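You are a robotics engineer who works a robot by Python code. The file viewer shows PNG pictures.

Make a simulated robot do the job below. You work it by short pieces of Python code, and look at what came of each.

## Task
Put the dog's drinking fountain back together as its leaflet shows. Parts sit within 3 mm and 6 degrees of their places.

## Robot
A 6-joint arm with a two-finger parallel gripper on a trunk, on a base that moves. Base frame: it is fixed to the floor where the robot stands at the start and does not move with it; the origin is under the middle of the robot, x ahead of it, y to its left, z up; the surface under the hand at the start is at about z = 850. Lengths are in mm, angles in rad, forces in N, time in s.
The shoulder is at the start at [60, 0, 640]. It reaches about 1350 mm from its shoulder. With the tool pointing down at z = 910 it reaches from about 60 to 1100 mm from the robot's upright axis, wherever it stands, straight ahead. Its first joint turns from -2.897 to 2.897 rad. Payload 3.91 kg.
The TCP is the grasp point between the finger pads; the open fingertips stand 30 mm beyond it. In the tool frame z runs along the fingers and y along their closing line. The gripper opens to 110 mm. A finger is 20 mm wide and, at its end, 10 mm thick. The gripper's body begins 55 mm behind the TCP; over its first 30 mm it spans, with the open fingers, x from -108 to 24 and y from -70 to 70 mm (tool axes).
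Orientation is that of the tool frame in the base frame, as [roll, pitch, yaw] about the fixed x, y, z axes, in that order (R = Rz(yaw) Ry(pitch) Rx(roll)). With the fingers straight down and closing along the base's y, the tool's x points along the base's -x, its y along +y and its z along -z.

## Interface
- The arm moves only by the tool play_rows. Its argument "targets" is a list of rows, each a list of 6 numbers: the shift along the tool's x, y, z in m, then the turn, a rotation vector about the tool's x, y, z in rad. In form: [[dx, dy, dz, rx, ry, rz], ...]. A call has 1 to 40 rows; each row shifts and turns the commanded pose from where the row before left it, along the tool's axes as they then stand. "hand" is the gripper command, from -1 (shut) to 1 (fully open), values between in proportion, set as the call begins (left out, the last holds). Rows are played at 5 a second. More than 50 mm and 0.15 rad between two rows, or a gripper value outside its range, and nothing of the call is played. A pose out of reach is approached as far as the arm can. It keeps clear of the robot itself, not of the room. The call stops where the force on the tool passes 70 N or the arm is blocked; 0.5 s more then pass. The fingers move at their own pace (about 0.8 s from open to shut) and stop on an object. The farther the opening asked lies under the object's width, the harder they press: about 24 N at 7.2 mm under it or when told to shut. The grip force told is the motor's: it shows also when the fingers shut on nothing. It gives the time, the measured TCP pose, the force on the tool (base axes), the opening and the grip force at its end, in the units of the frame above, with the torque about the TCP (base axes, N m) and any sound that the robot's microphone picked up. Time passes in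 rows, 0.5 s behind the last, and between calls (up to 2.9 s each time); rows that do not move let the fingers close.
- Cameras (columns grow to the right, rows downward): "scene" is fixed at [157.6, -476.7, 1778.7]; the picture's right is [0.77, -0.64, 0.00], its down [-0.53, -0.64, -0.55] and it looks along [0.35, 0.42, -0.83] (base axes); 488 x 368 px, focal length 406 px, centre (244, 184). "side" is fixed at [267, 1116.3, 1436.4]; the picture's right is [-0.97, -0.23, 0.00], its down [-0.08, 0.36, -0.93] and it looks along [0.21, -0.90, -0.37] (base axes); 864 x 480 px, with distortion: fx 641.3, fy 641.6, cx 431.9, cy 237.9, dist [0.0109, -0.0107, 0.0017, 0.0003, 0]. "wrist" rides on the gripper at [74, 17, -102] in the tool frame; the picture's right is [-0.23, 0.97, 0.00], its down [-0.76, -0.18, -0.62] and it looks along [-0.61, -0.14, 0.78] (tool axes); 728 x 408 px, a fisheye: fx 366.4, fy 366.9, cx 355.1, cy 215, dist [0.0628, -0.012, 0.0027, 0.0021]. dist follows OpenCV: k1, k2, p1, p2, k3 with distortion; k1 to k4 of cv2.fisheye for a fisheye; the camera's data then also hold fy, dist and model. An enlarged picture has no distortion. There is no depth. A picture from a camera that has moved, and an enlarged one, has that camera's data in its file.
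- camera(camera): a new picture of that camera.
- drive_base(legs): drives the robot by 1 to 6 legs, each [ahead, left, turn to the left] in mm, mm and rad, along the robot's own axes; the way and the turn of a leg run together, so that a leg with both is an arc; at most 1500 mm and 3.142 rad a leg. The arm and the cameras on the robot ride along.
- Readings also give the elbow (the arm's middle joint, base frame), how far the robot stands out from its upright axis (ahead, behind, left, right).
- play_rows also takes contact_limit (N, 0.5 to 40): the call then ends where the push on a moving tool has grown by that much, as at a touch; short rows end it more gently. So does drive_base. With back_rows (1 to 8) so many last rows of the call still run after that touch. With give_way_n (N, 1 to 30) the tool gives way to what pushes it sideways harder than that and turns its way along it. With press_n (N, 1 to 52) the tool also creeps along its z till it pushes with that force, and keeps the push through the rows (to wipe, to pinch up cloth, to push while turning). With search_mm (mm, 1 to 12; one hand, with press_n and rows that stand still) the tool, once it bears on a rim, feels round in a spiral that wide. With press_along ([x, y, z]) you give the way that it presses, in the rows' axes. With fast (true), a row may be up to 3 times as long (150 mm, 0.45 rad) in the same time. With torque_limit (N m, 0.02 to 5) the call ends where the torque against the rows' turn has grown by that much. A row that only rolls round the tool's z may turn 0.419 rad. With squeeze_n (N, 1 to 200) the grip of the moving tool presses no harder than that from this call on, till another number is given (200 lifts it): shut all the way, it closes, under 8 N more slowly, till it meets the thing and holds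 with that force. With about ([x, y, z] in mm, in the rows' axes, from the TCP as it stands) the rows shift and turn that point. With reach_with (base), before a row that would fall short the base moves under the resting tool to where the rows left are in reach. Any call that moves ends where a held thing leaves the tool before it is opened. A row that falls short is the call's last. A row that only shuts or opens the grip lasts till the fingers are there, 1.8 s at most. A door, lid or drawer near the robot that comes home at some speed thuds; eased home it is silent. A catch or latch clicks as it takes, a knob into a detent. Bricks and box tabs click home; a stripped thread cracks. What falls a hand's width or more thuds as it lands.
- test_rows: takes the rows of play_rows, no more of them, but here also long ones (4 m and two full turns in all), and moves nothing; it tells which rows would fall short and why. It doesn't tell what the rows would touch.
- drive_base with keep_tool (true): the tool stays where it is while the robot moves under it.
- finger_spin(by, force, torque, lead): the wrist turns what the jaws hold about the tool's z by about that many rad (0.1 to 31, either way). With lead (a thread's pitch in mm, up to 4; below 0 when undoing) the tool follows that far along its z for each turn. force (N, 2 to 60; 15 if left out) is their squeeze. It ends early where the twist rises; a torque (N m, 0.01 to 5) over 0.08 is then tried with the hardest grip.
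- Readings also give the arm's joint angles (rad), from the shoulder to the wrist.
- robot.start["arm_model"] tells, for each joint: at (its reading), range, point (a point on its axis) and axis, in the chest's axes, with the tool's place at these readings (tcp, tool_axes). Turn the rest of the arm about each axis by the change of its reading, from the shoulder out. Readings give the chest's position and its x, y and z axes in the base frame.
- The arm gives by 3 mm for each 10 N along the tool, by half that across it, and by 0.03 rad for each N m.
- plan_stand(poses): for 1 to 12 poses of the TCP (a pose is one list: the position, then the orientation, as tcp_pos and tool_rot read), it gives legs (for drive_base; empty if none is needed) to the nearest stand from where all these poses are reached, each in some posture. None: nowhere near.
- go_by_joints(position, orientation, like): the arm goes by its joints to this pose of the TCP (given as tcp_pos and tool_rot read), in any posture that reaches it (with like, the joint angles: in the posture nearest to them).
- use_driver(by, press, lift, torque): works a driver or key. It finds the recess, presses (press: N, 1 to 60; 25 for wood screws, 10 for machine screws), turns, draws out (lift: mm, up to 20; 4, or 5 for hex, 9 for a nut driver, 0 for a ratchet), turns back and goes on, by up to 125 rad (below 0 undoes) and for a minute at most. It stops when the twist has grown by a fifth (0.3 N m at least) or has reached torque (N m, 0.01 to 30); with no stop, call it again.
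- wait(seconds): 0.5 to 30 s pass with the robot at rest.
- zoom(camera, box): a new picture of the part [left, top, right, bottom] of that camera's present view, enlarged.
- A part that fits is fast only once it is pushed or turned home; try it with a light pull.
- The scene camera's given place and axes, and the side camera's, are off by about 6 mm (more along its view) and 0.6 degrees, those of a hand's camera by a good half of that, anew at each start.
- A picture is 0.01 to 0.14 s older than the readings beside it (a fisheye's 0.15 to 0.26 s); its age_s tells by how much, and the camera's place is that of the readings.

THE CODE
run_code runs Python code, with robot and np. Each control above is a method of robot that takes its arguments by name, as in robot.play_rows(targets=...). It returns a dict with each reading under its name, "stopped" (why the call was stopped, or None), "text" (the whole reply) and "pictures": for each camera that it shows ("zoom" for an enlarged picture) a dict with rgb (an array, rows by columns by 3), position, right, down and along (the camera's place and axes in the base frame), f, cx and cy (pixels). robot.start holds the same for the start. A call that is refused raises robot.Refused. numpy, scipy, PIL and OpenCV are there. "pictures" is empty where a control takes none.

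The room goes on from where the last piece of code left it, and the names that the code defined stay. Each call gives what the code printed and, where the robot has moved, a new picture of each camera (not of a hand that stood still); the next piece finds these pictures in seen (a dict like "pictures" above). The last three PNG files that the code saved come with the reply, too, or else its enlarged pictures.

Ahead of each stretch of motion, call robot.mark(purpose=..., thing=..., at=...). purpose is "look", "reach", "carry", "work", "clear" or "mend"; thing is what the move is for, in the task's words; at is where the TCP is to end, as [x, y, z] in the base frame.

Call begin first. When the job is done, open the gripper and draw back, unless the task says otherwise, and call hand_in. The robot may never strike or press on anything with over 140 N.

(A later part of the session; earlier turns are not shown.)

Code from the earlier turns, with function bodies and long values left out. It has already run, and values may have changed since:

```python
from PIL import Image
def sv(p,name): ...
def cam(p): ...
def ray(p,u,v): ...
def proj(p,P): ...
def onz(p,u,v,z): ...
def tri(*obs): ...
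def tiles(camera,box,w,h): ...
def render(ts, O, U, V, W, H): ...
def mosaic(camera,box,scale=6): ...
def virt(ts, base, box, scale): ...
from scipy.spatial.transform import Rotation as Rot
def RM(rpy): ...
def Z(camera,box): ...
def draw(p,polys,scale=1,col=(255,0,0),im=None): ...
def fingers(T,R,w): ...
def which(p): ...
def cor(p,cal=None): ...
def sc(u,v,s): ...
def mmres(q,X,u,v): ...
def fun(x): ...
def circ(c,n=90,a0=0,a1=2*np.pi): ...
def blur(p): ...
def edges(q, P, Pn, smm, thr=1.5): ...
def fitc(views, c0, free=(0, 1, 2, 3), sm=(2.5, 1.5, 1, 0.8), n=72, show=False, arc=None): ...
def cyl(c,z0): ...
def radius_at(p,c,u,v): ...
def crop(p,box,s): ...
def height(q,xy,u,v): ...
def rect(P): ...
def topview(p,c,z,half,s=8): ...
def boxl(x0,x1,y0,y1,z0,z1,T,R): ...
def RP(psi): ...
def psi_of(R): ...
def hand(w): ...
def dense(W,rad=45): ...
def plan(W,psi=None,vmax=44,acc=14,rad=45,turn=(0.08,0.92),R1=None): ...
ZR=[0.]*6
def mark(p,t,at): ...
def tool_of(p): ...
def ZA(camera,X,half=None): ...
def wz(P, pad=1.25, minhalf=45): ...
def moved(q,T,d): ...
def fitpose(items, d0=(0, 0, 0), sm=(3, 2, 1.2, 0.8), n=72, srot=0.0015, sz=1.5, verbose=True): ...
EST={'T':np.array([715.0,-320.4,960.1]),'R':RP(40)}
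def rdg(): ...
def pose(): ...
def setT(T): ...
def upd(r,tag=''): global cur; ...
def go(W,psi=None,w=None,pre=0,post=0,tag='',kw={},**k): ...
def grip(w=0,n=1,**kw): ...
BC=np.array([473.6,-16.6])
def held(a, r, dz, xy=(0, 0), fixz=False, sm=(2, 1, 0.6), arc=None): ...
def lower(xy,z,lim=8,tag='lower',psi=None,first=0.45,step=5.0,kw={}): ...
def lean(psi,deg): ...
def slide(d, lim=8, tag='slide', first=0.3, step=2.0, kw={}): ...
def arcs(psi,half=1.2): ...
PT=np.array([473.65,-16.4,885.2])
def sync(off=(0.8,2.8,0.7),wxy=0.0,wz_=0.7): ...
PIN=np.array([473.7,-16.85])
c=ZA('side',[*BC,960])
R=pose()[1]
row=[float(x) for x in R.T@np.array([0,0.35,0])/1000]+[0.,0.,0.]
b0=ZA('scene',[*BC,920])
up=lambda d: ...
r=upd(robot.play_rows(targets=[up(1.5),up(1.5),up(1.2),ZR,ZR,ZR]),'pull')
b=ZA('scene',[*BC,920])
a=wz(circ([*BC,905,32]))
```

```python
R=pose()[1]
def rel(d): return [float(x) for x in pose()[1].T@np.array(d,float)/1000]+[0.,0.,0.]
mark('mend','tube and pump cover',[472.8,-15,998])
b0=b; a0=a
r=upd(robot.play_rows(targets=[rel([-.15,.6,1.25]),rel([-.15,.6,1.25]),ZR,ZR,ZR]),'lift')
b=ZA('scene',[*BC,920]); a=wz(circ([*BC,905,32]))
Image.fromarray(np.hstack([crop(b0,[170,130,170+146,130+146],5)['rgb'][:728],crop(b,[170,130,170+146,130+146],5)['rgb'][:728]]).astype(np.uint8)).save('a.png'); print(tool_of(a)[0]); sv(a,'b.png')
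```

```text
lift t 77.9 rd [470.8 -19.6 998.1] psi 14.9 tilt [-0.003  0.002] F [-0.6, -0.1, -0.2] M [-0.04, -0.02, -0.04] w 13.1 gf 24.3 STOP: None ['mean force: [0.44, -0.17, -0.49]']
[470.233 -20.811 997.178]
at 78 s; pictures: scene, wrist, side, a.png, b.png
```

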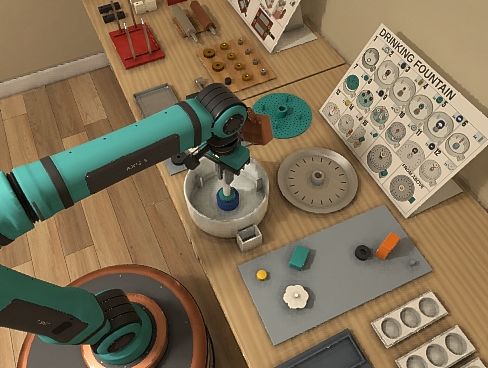

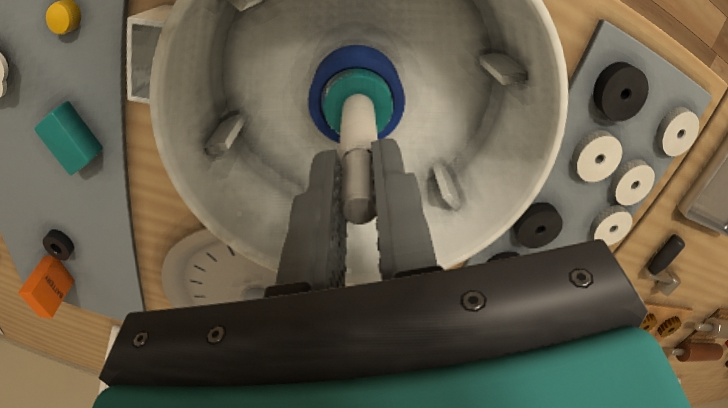

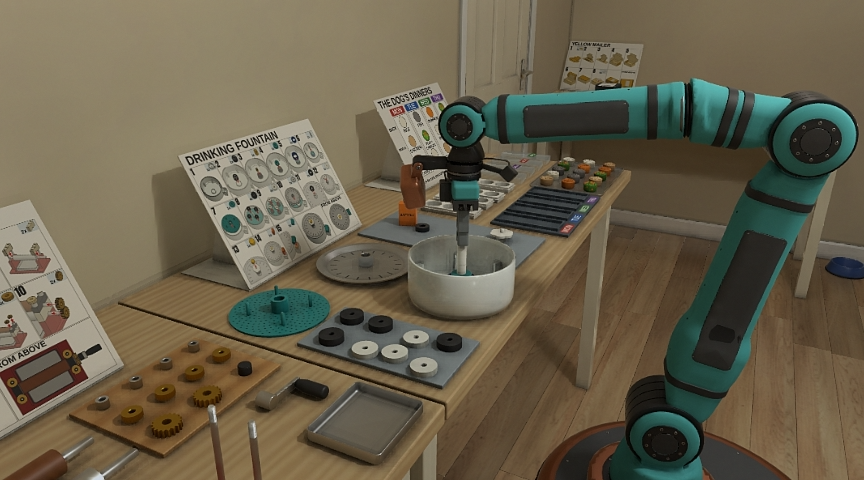

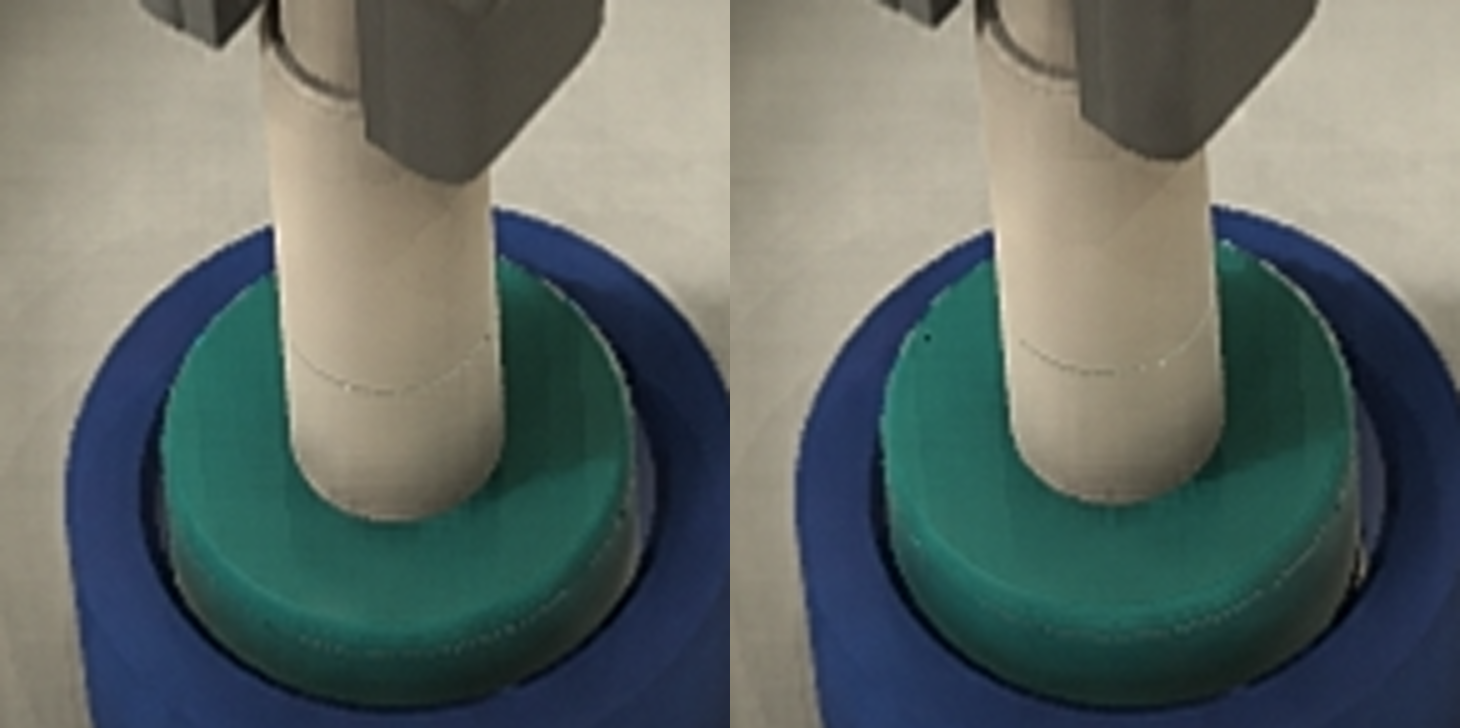

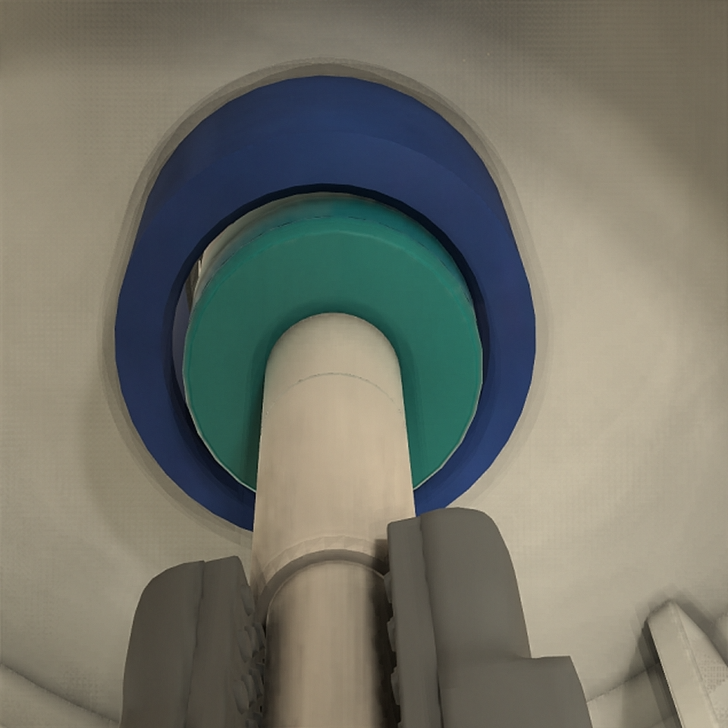

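```python
r=upd(robot.play_rows(targets=[rel([0,0,-1.4])]*5+[ZR]*3),'push')
b=ZA('scene',[*BC,920]); a=wz(circ([*BC,905,32]))
Image.fromarray(np.hstack([a['rgb'],crop(b,[170,130,170+146,130+146],5)['rgb'][:728]]).astype(np.uint8)).save('a.png'); print(tool_of(a)[0])
```

```text
push t 79.6 rd [472.4 -20.2 993.3] psi 14.9 tilt [-0.003  0.002] F [-1.3, 1.2, 10.5] M [0.05, 0.08, 0.05] w 13.1 gf 23.8 STOP: None ['mean force: [-0.69, 1.84, 10.27]']
[471.625 -19.667 994.223]
at 80 s; pictures: scene, wrist, side, a.png
```

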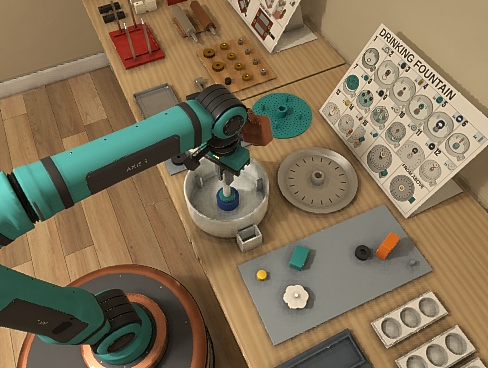

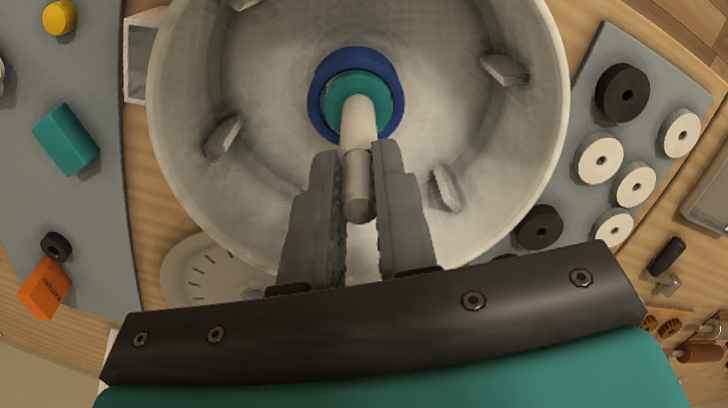

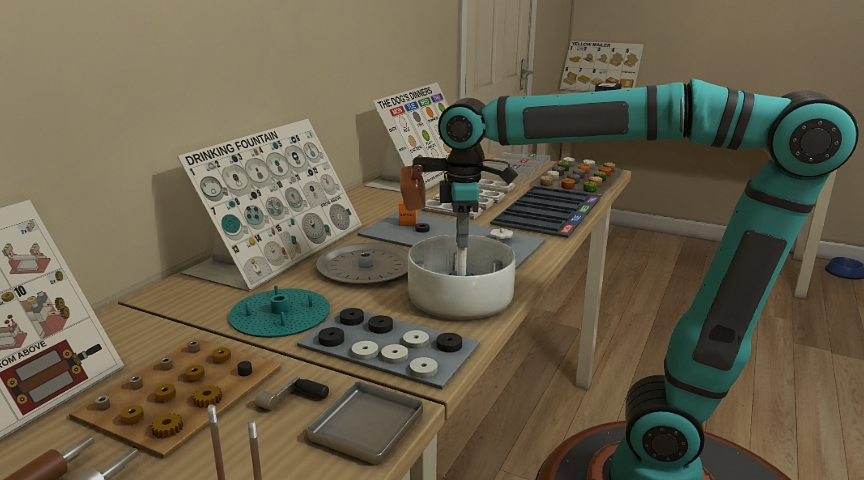

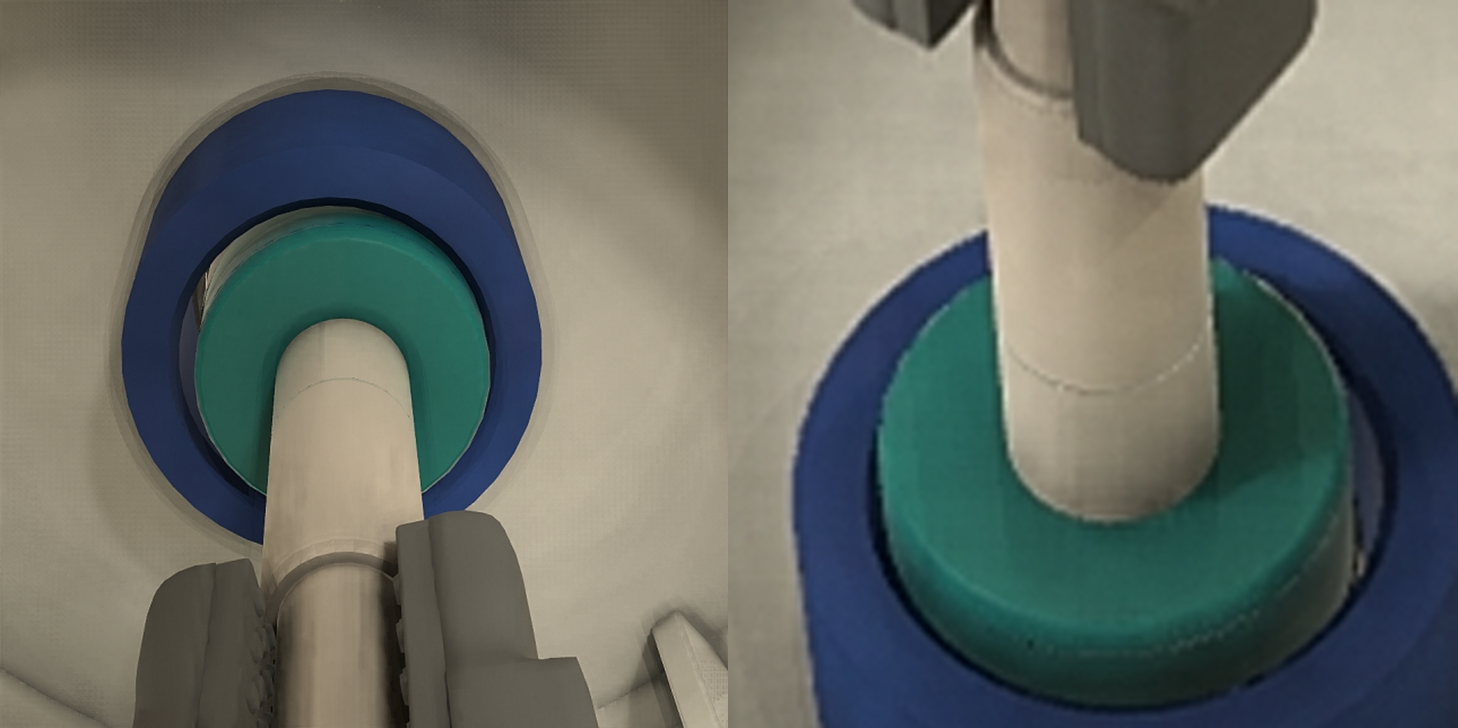

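```python
def relr(d,rv): 
    R=pose()[1]; return [float(x) for x in np.r_[R.T@np.array(d,float)/1000,R.T@np.array(rv,float)]]
r=upd(robot.play_rows(targets=[relr([0,.3,-.8],[-.002,0,0])]*2+[rel([0,0,-1.1])]*2+[ZR]*3),'push')
EST['R']=Rot.from_rotvec([-.004,0,0]).as_matrix()@EST['R']
F=np.array(r['mean force']); M=np.array(r['moment']); print('base moment',M+np.cross([0,0,.137],F))
```

```text
push t 81.1 rd [471.4 -18.8 994. ] psi 14.9 tilt [-0.003 -0.   ] F [-1.5, -0.6, 18.4] M [-0.02, 0.13, 0.05] w 13.1 gf 23.8 STOP: None ['mean force: [-0.97, -0.26, 18.45]']
base moment [ 0.016 -0.003  0.05 ]
at 81 s; pictures: scene, wrist, side
```

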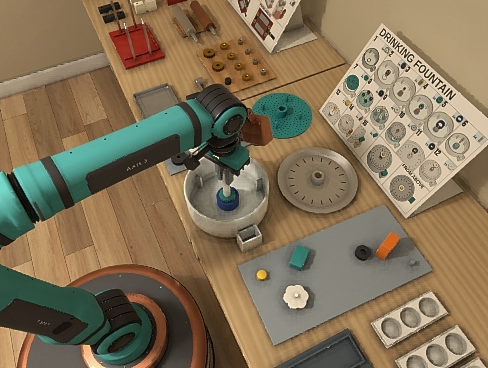

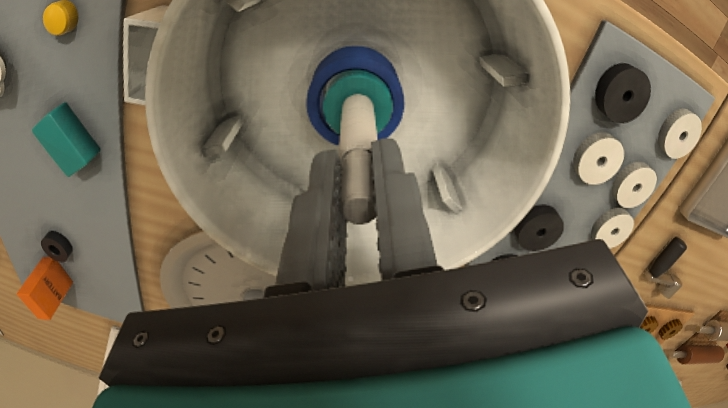

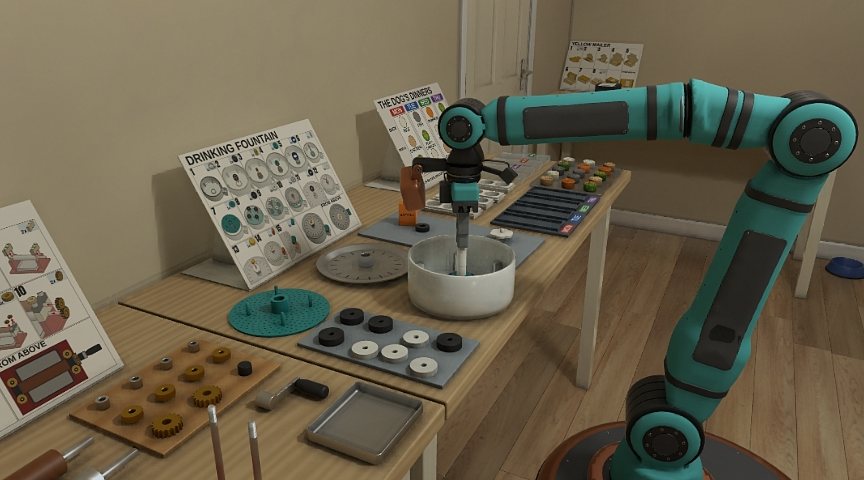

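```python
r=upd(robot.play_rows(targets=[rel([0,0,2.5])]*3+[rel([0,0,1.0]),rel([0,0,.6])]+[ZR]*3),'pull')
b=ZA('scene',[*BC,920]); a=wz(circ([*BC,905,32]))
Image.fromarray(np.hstack([a['rgb'],crop(b,[170,130,170+146,130+146],5)['rgb'][:728]]).astype(np.uint8)).save('a.png'); print(tool_of(a)[0])
```

```text
pull t 82.8 rd [472.2 -19.9 995.9] psi 15.0 tilt [-0.002 -0.002] F [-0.5, -0.6, -0.9] M [-0.03, 0.01, 0.0] w 13.1 gf 24.0 STOP: None ['mean force: [-0.21, 0.26, -0.16]']
[471.942 -19.447 996.055]
at 83 s; pictures: scene, wrist, side, a.png
```

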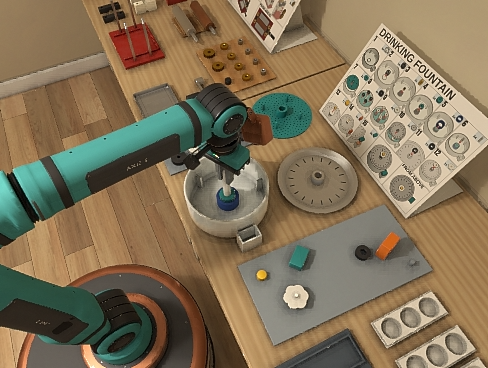

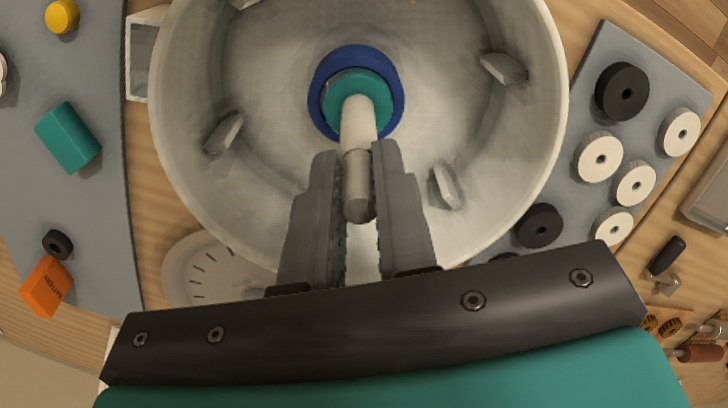

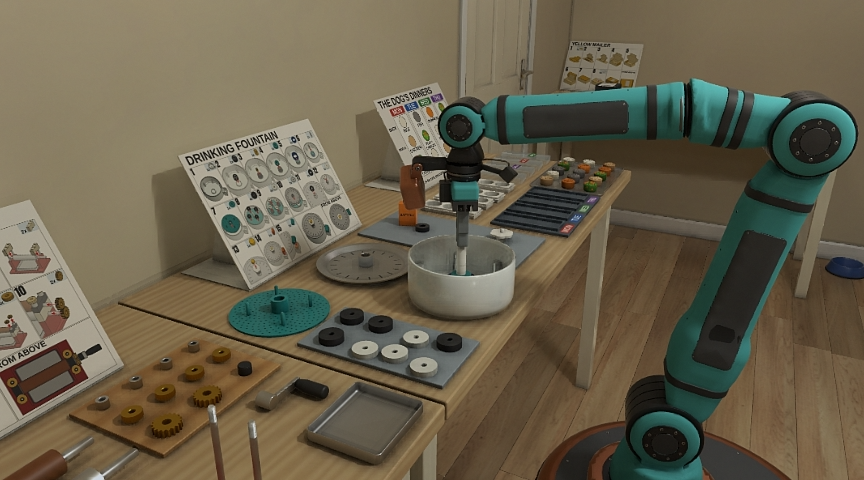

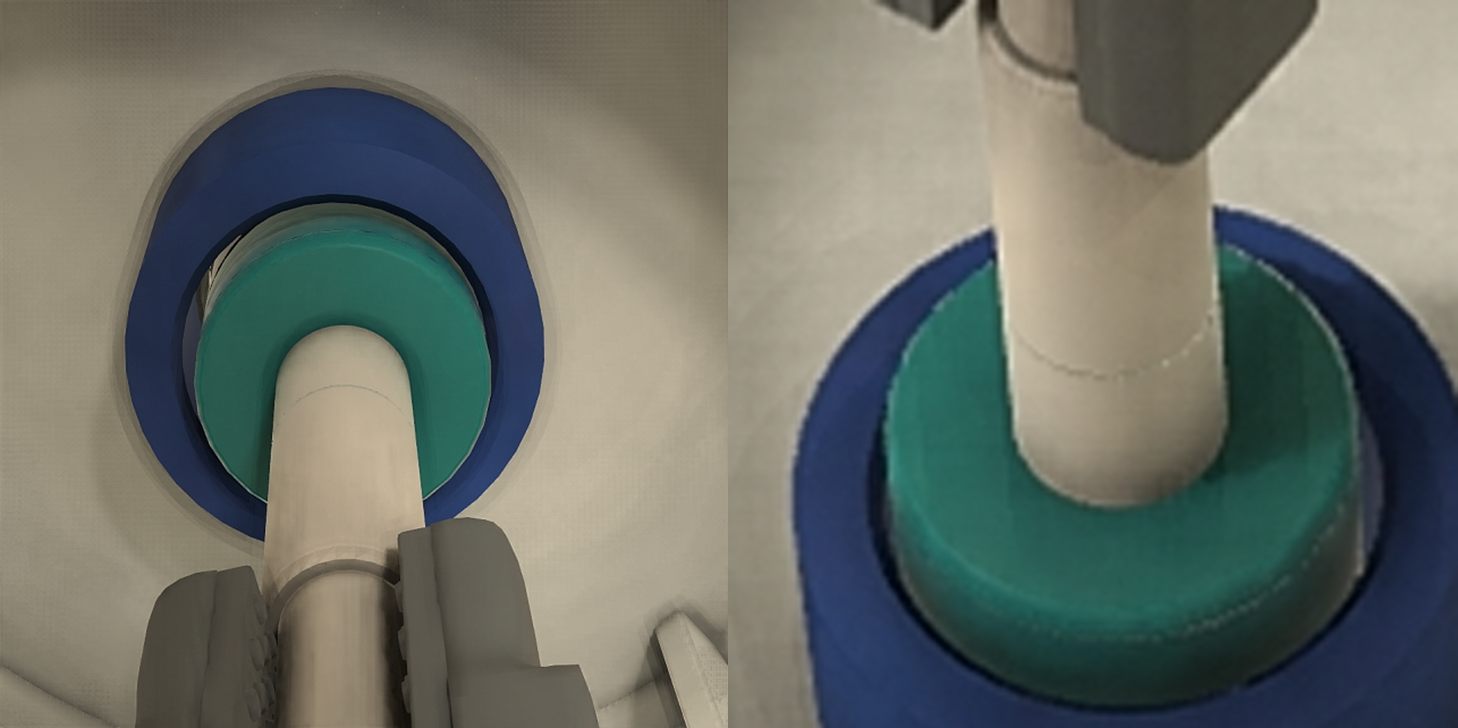

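```python
r=upd(robot.play_rows(targets=[rel([0,0,2.5]),rel([0,0,4]),rel([0,0,4]),rel([0,0,2.5])]+[ZR]*3),'lift')
b=ZA('scene',[*BC,920]); a=wz(circ([*BC,905,32]))
Image.fromarray(np.hstack([a['rgb'],crop(b,[170,130,170+146,130+146],5)['rgb'][:728]]).astype(np.uint8)).save('a.png'); print(tool_of(a)[0])
```

```text
lift t 84.3 rd [ 472.   -19.9 1009.9] psi 15.0 tilt [-0.002 -0.001] F [0.5, -0.6, 0.4] M [0.02, 0.0, 0.0] w 13.1 gf 24.0 STOP: None ['mean force: [0.12, -0.15, -0.27]']
[ 470.555  -20.975 1010.416]
at 84 s; pictures: scene, wrist, side, a.png
```

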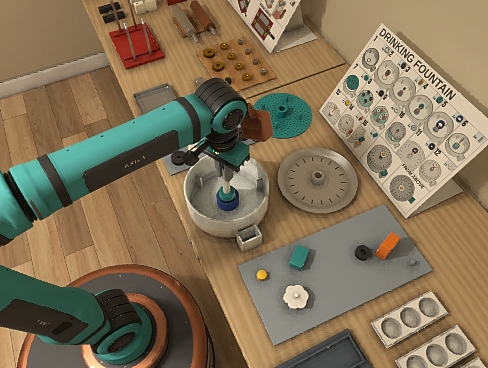

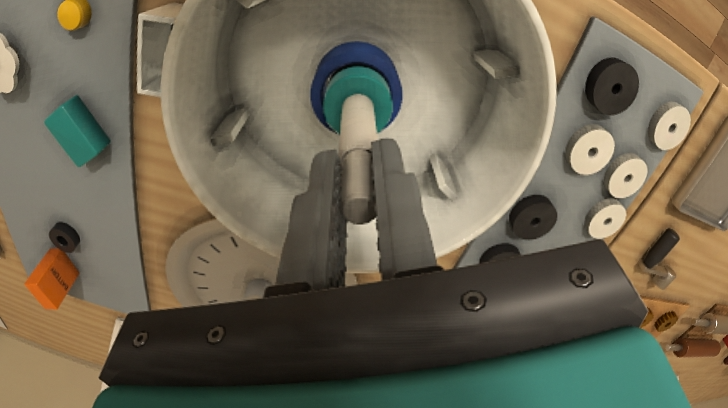

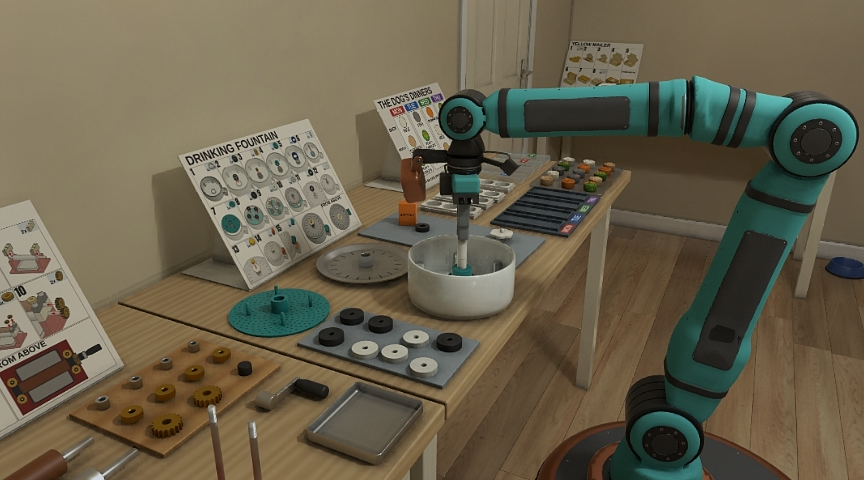

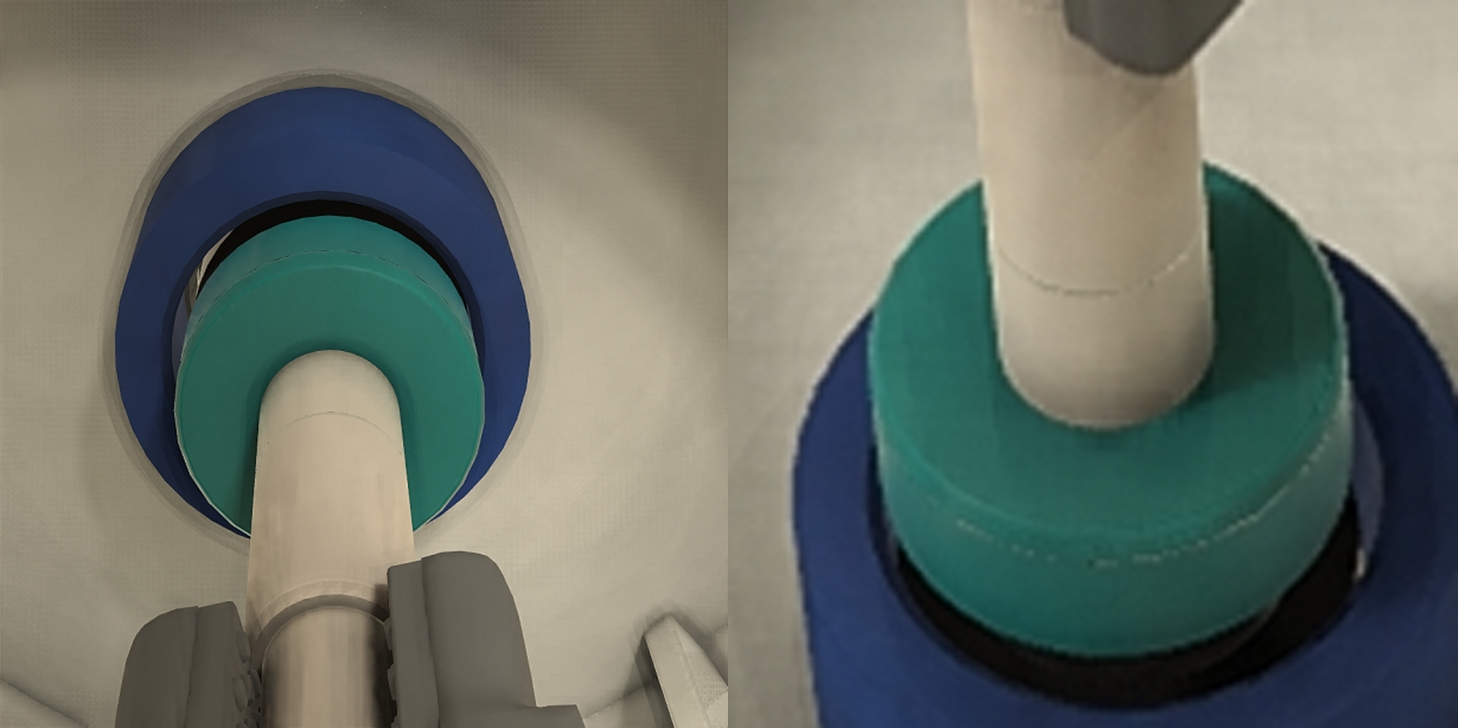

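```python
print(fitc([(b,2.7,5.6)],[*PIN,896.6,19.8],free=(0,1),sm=(1.5,1,.6)),fitc([(b,2.7,5.6)],[*PIN,915.3,8.6],free=(0,1),sm=(1.5,1,.6)))
r=upd(robot.play_rows(targets=[rel([0,0,-3.2])]*3+[rel([0,0,-2])]*3+[rel([0,0,-1.4])]*3+[ZR]*3),'push')
F=np.array(r['mean force']); M=np.array(r['moment']); print('base moment',M+np.cross([0,0,.113],F))
b=ZA('scene',[*BC,920]); a=wz(circ([*BC,905,32]))
Image.fromarray(np.hstack([a['rgb'],crop(b,[170,130,170+146,130+146],5)['rgb'][:728]]).astype(np.uint8)).save('a.png'); print(tool_of(a)[0])
```

```text
(array([473.134, -17.042, 896.6  ,  19.8  ]), (0.06, 70, 72)) (array([472.81 , -17.469, 915.3  ,   8.6  ]), (0.08, 72, 72))
push t 86.8 rd [470.5 -20.8 993.8] psi 15.0 tilt [-0.002 -0.001] F [-2.0, -0.7, 13.1] M [0.01, 0.1, 0.05] w 13.1 gf 24.1 STOP: None ['mean force: [-1.82, 0.03, 13.16]']
base moment [ 0.007 -0.106  0.05 ]
[470.353 -20.8   993.044]
at 87 s; pictures: scene, wrist, side, a.png
```

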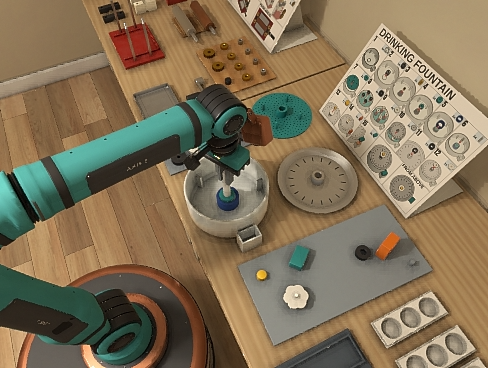

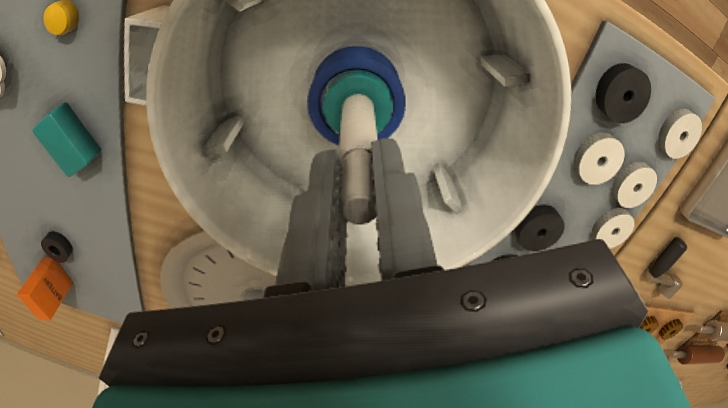

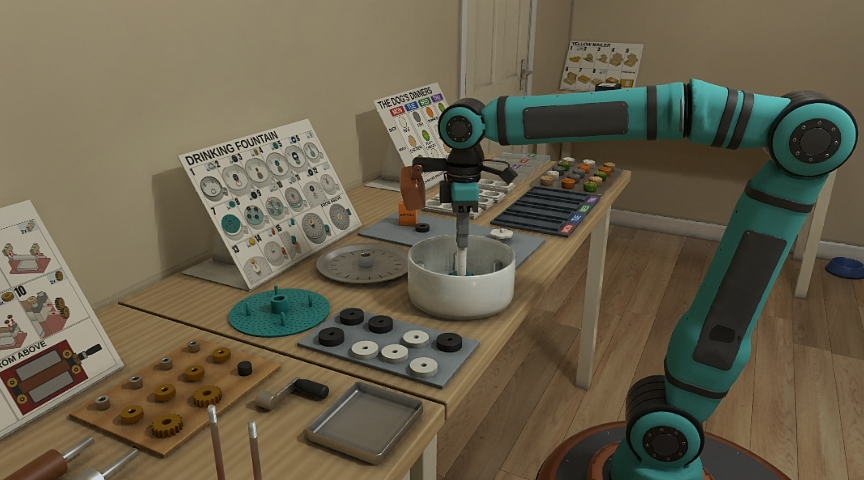

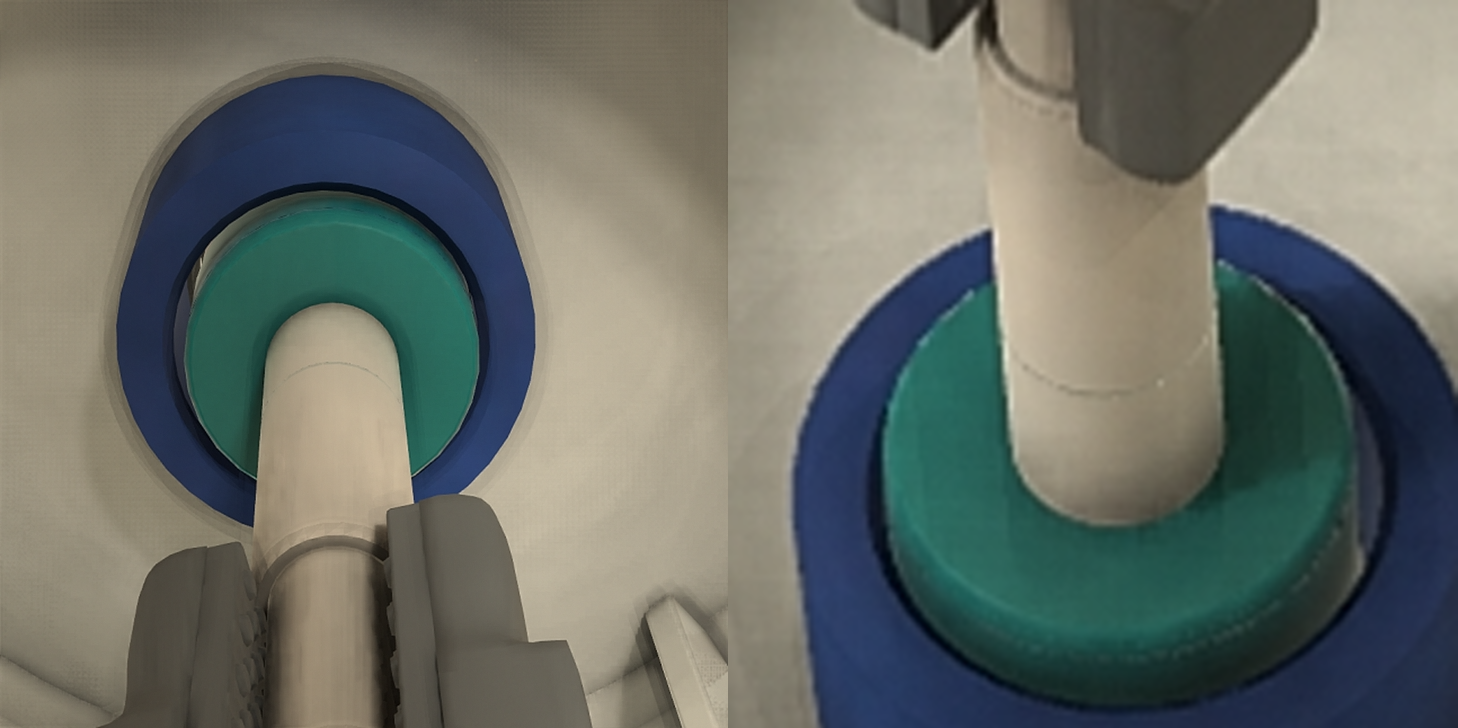

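```python
print('cover top',fitc([b],[*PT[:2],899.6,19.3],free=(0,1),sm=(1.5,1,.6)))
r=upd(robot.play_rows(targets=[rel([-.08,0,-1.3])]*4+[ZR]*3),'push')
F=np.array(r['mean force']); M=np.array(r['moment']); print('base moment',M+np.cross([0,0,.113],F))
b=ZA('scene',[*BC,920]); a=wz(circ([*BC,905,32]))
print('cover top',fitc([b],[*PT[:2],899.6,19.3],free=(0,1),sm=(1.5,1,.6)))
Image.fromarray(np.hstack([a['rgb'],crop(b,[170,130,170+146,130+146],5)['rgb'][:728]]).astype(np.uint8)).save('a.png'); print(tool_of(a)[0])
```

```text
cover top (array([473.046, -17.203, 899.6  ,  19.3  ]), (0.3, 35, 64))
push t 88.3 rd [470.1 -20.5 993.4] psi 15.0 tilt [ 0.004 -0.003] F [0.6, -1.7, 24.8] M [-0.02, 0.01, 0.0] w 13.1 gf 24.2 STOP: None ['mean force: [-0.36, -1.58, 24.91]']
base moment [ 0.159 -0.031  0.   ]
cover top (array([472.94 , -17.206, 899.6  ,  19.3  ]), (0.19, 43, 63))
[470.577 -20.09  994.349]
at 88 s; pictures: scene, wrist, side, a.png
```

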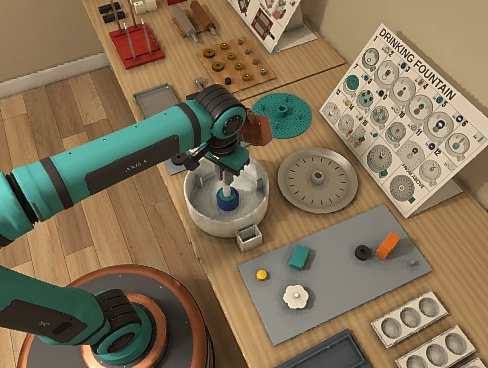

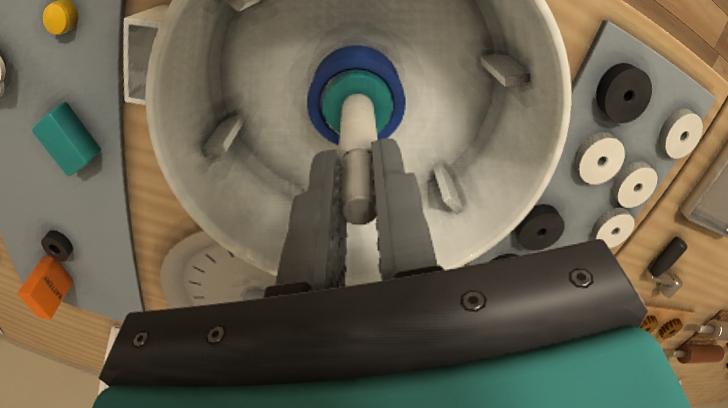

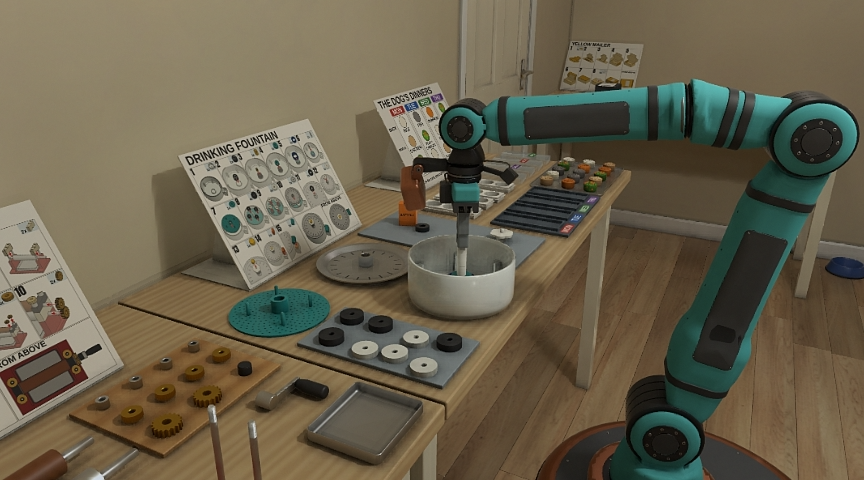

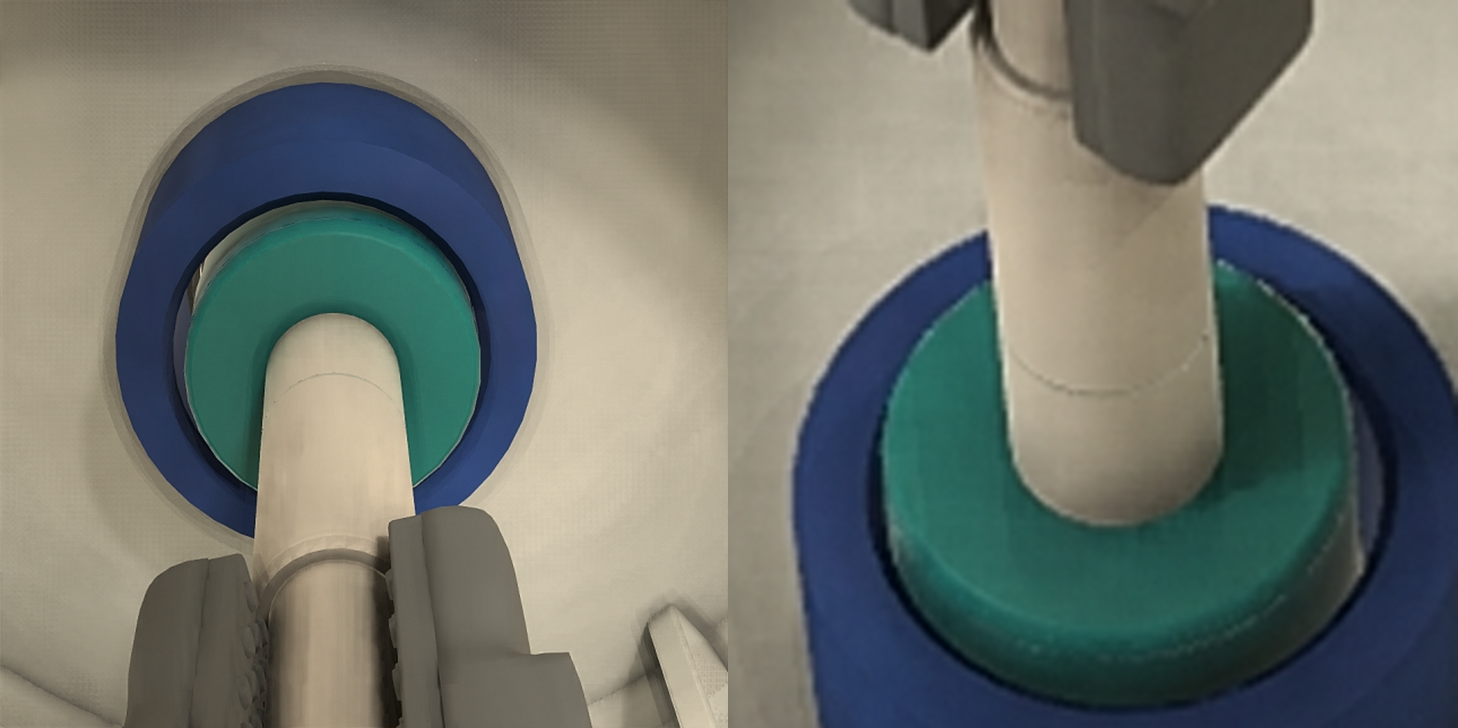

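```python
r=upd(robot.play_rows(targets=[rel([0.1,0,3])]*3+[rel([0,0,1.3]),rel([0,0,.7])]+[ZR]*3),'pull')
b=ZA('scene',[*BC,920]); a=wz(circ([*BC,905,32]))
Image.fromarray(np.hstack([a['rgb'],crop(b,[170,130,170+146,130+146],5)['rgb'][:728]]).astype(np.uint8)).save('a.png'); print(tool_of(a)[0])
```

```text
pull t 90.0 rd [471.2 -18.8 993.2] psi 14.9 tilt [ 0.001 -0.003] F [0.5, -0.1, 1.6] M [-0.02, -0.01, 0.01] w 13.1 gf 24.2 STOP: None ['mean force: [0.26, -0.52, 0.65]']
[472.942 -19.628 993.954]
at 90 s; pictures: scene, wrist, side, a.png
```

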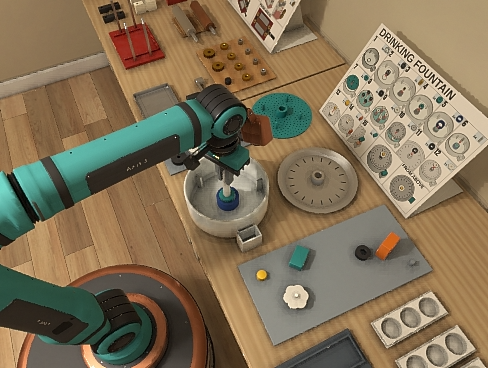

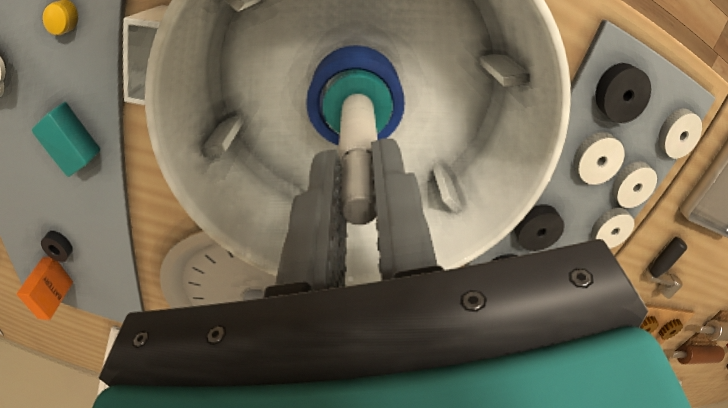

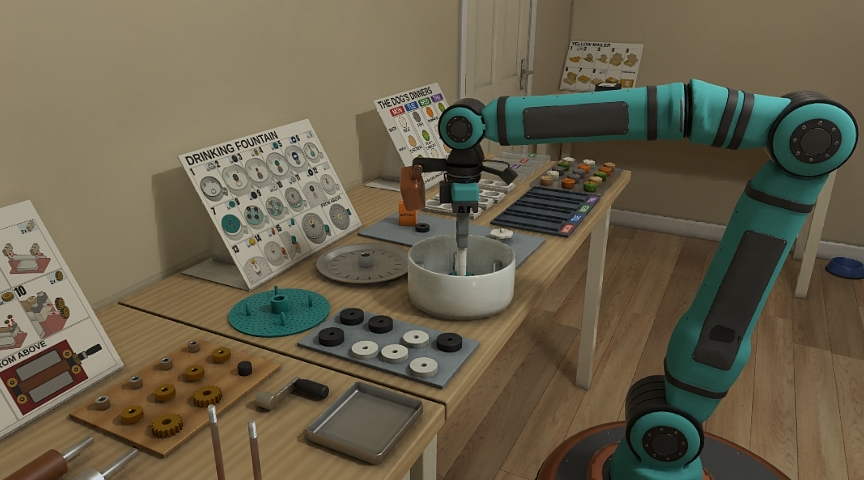

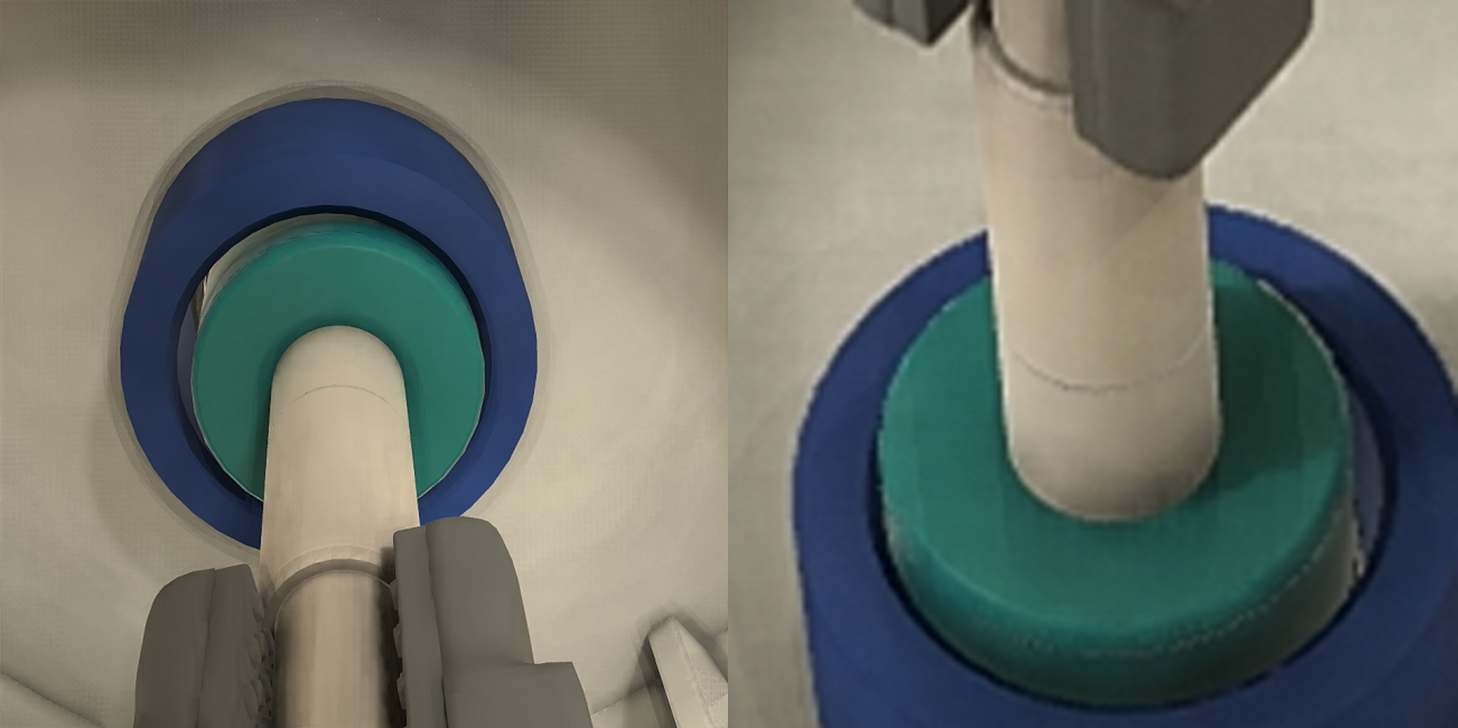

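```python
r=upd(robot.play_rows(targets=[rel([0,0,1]),rel([0,0,1])]+[ZR]*3),'pull')
b=ZA('scene',[*BC,920]); a=wz(circ([*BC,905,32]))
Image.fromarray(np.hstack([a['rgb'],crop(b,[170,130,170+146,130+146],5)['rgb'][:728]]).astype(np.uint8)).save('a.png'); print(tool_of(a)[0])
```

```text
pull t 91.1 rd [472.5 -20.6 995.6] psi 14.9 tilt [ 0.    -0.001] F [0.4, 0.1, -1.4] M [0.04, -0.04, -0.02] w 13.1 gf 24.5 STOP: None ['mean force: [0.18, 0.13, -0.27]']
[470.752 -20.112 996.465]
at 91 s; pictures: scene, wrist, side, a.png
```

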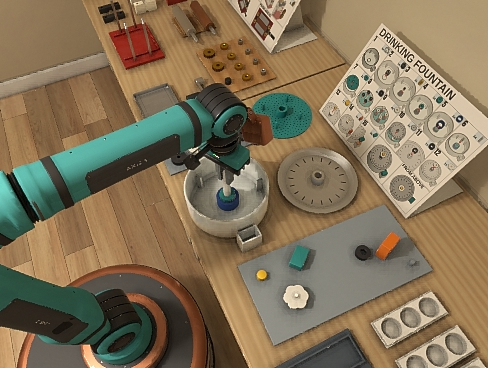

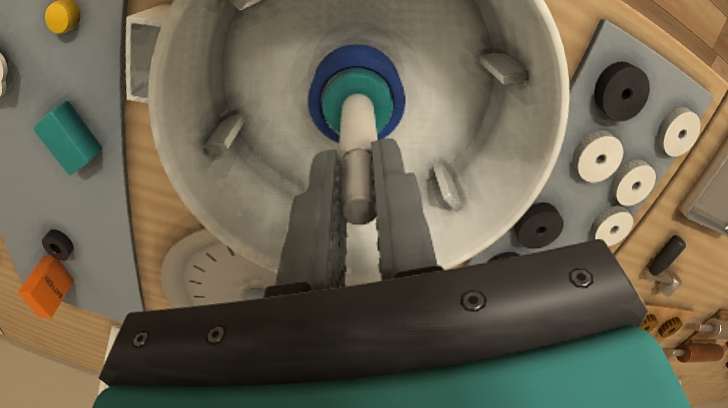

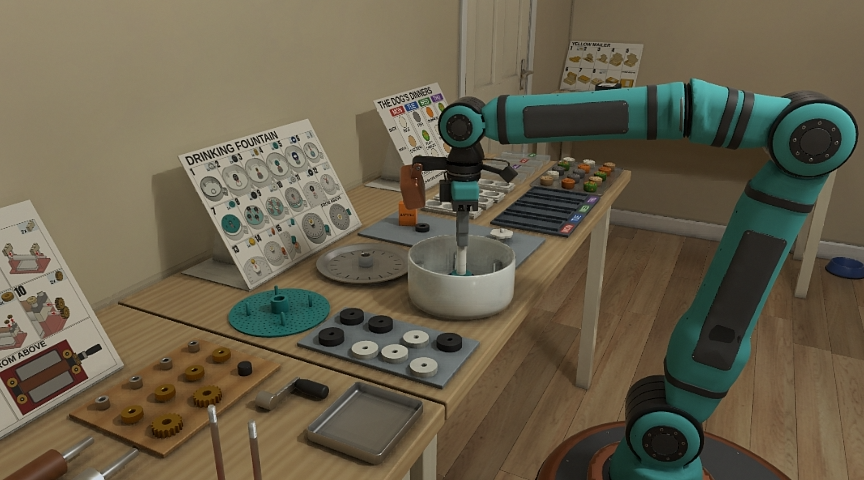

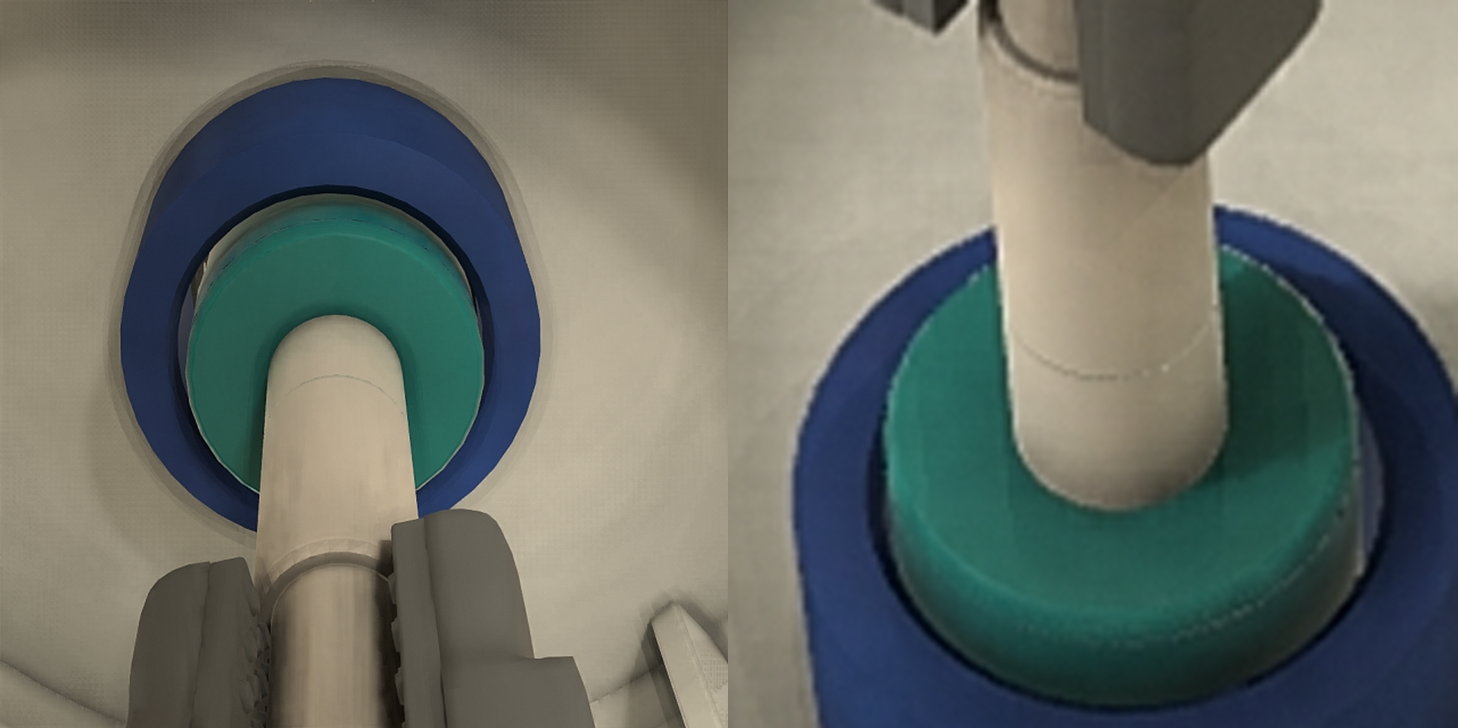

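```python
r=upd(robot.play_rows(targets=[rel([0,0,d]) for d in(4,9,12,9,4)]+[ZR]),'lift')
b=ZA('scene',[*BC,920]); a=wz(circ([*BC,905,36]))
Image.fromarray(np.hstack([a['rgb'],crop(b,[170,130,170+146,130+146],5)['rgb'][:728]]).astype(np.uint8)).save('a.png'); print(tool_of(a)[0])
print(fitc([(b,2.7,5.6)],[*PIN,921,19.8],free=(0,1),sm=(2,1,.6)))
```

```text
lift t 92.6 rd [ 470.9  -20.  1034.1] psi 14.9 tilt [ 0.001 -0.003] F [0.5, -0.4, -0.5] M [-0.01, 0.01, 0.0] w 13.1 gf 23.8 STOP: None []
[ 470.897  -19.114 1035.723]
(array([473.232, -16.797, 921.   ,  19.8  ]), (0.07, 72, 72))
at 93 s; pictures: scene, wrist, side, a.png
```

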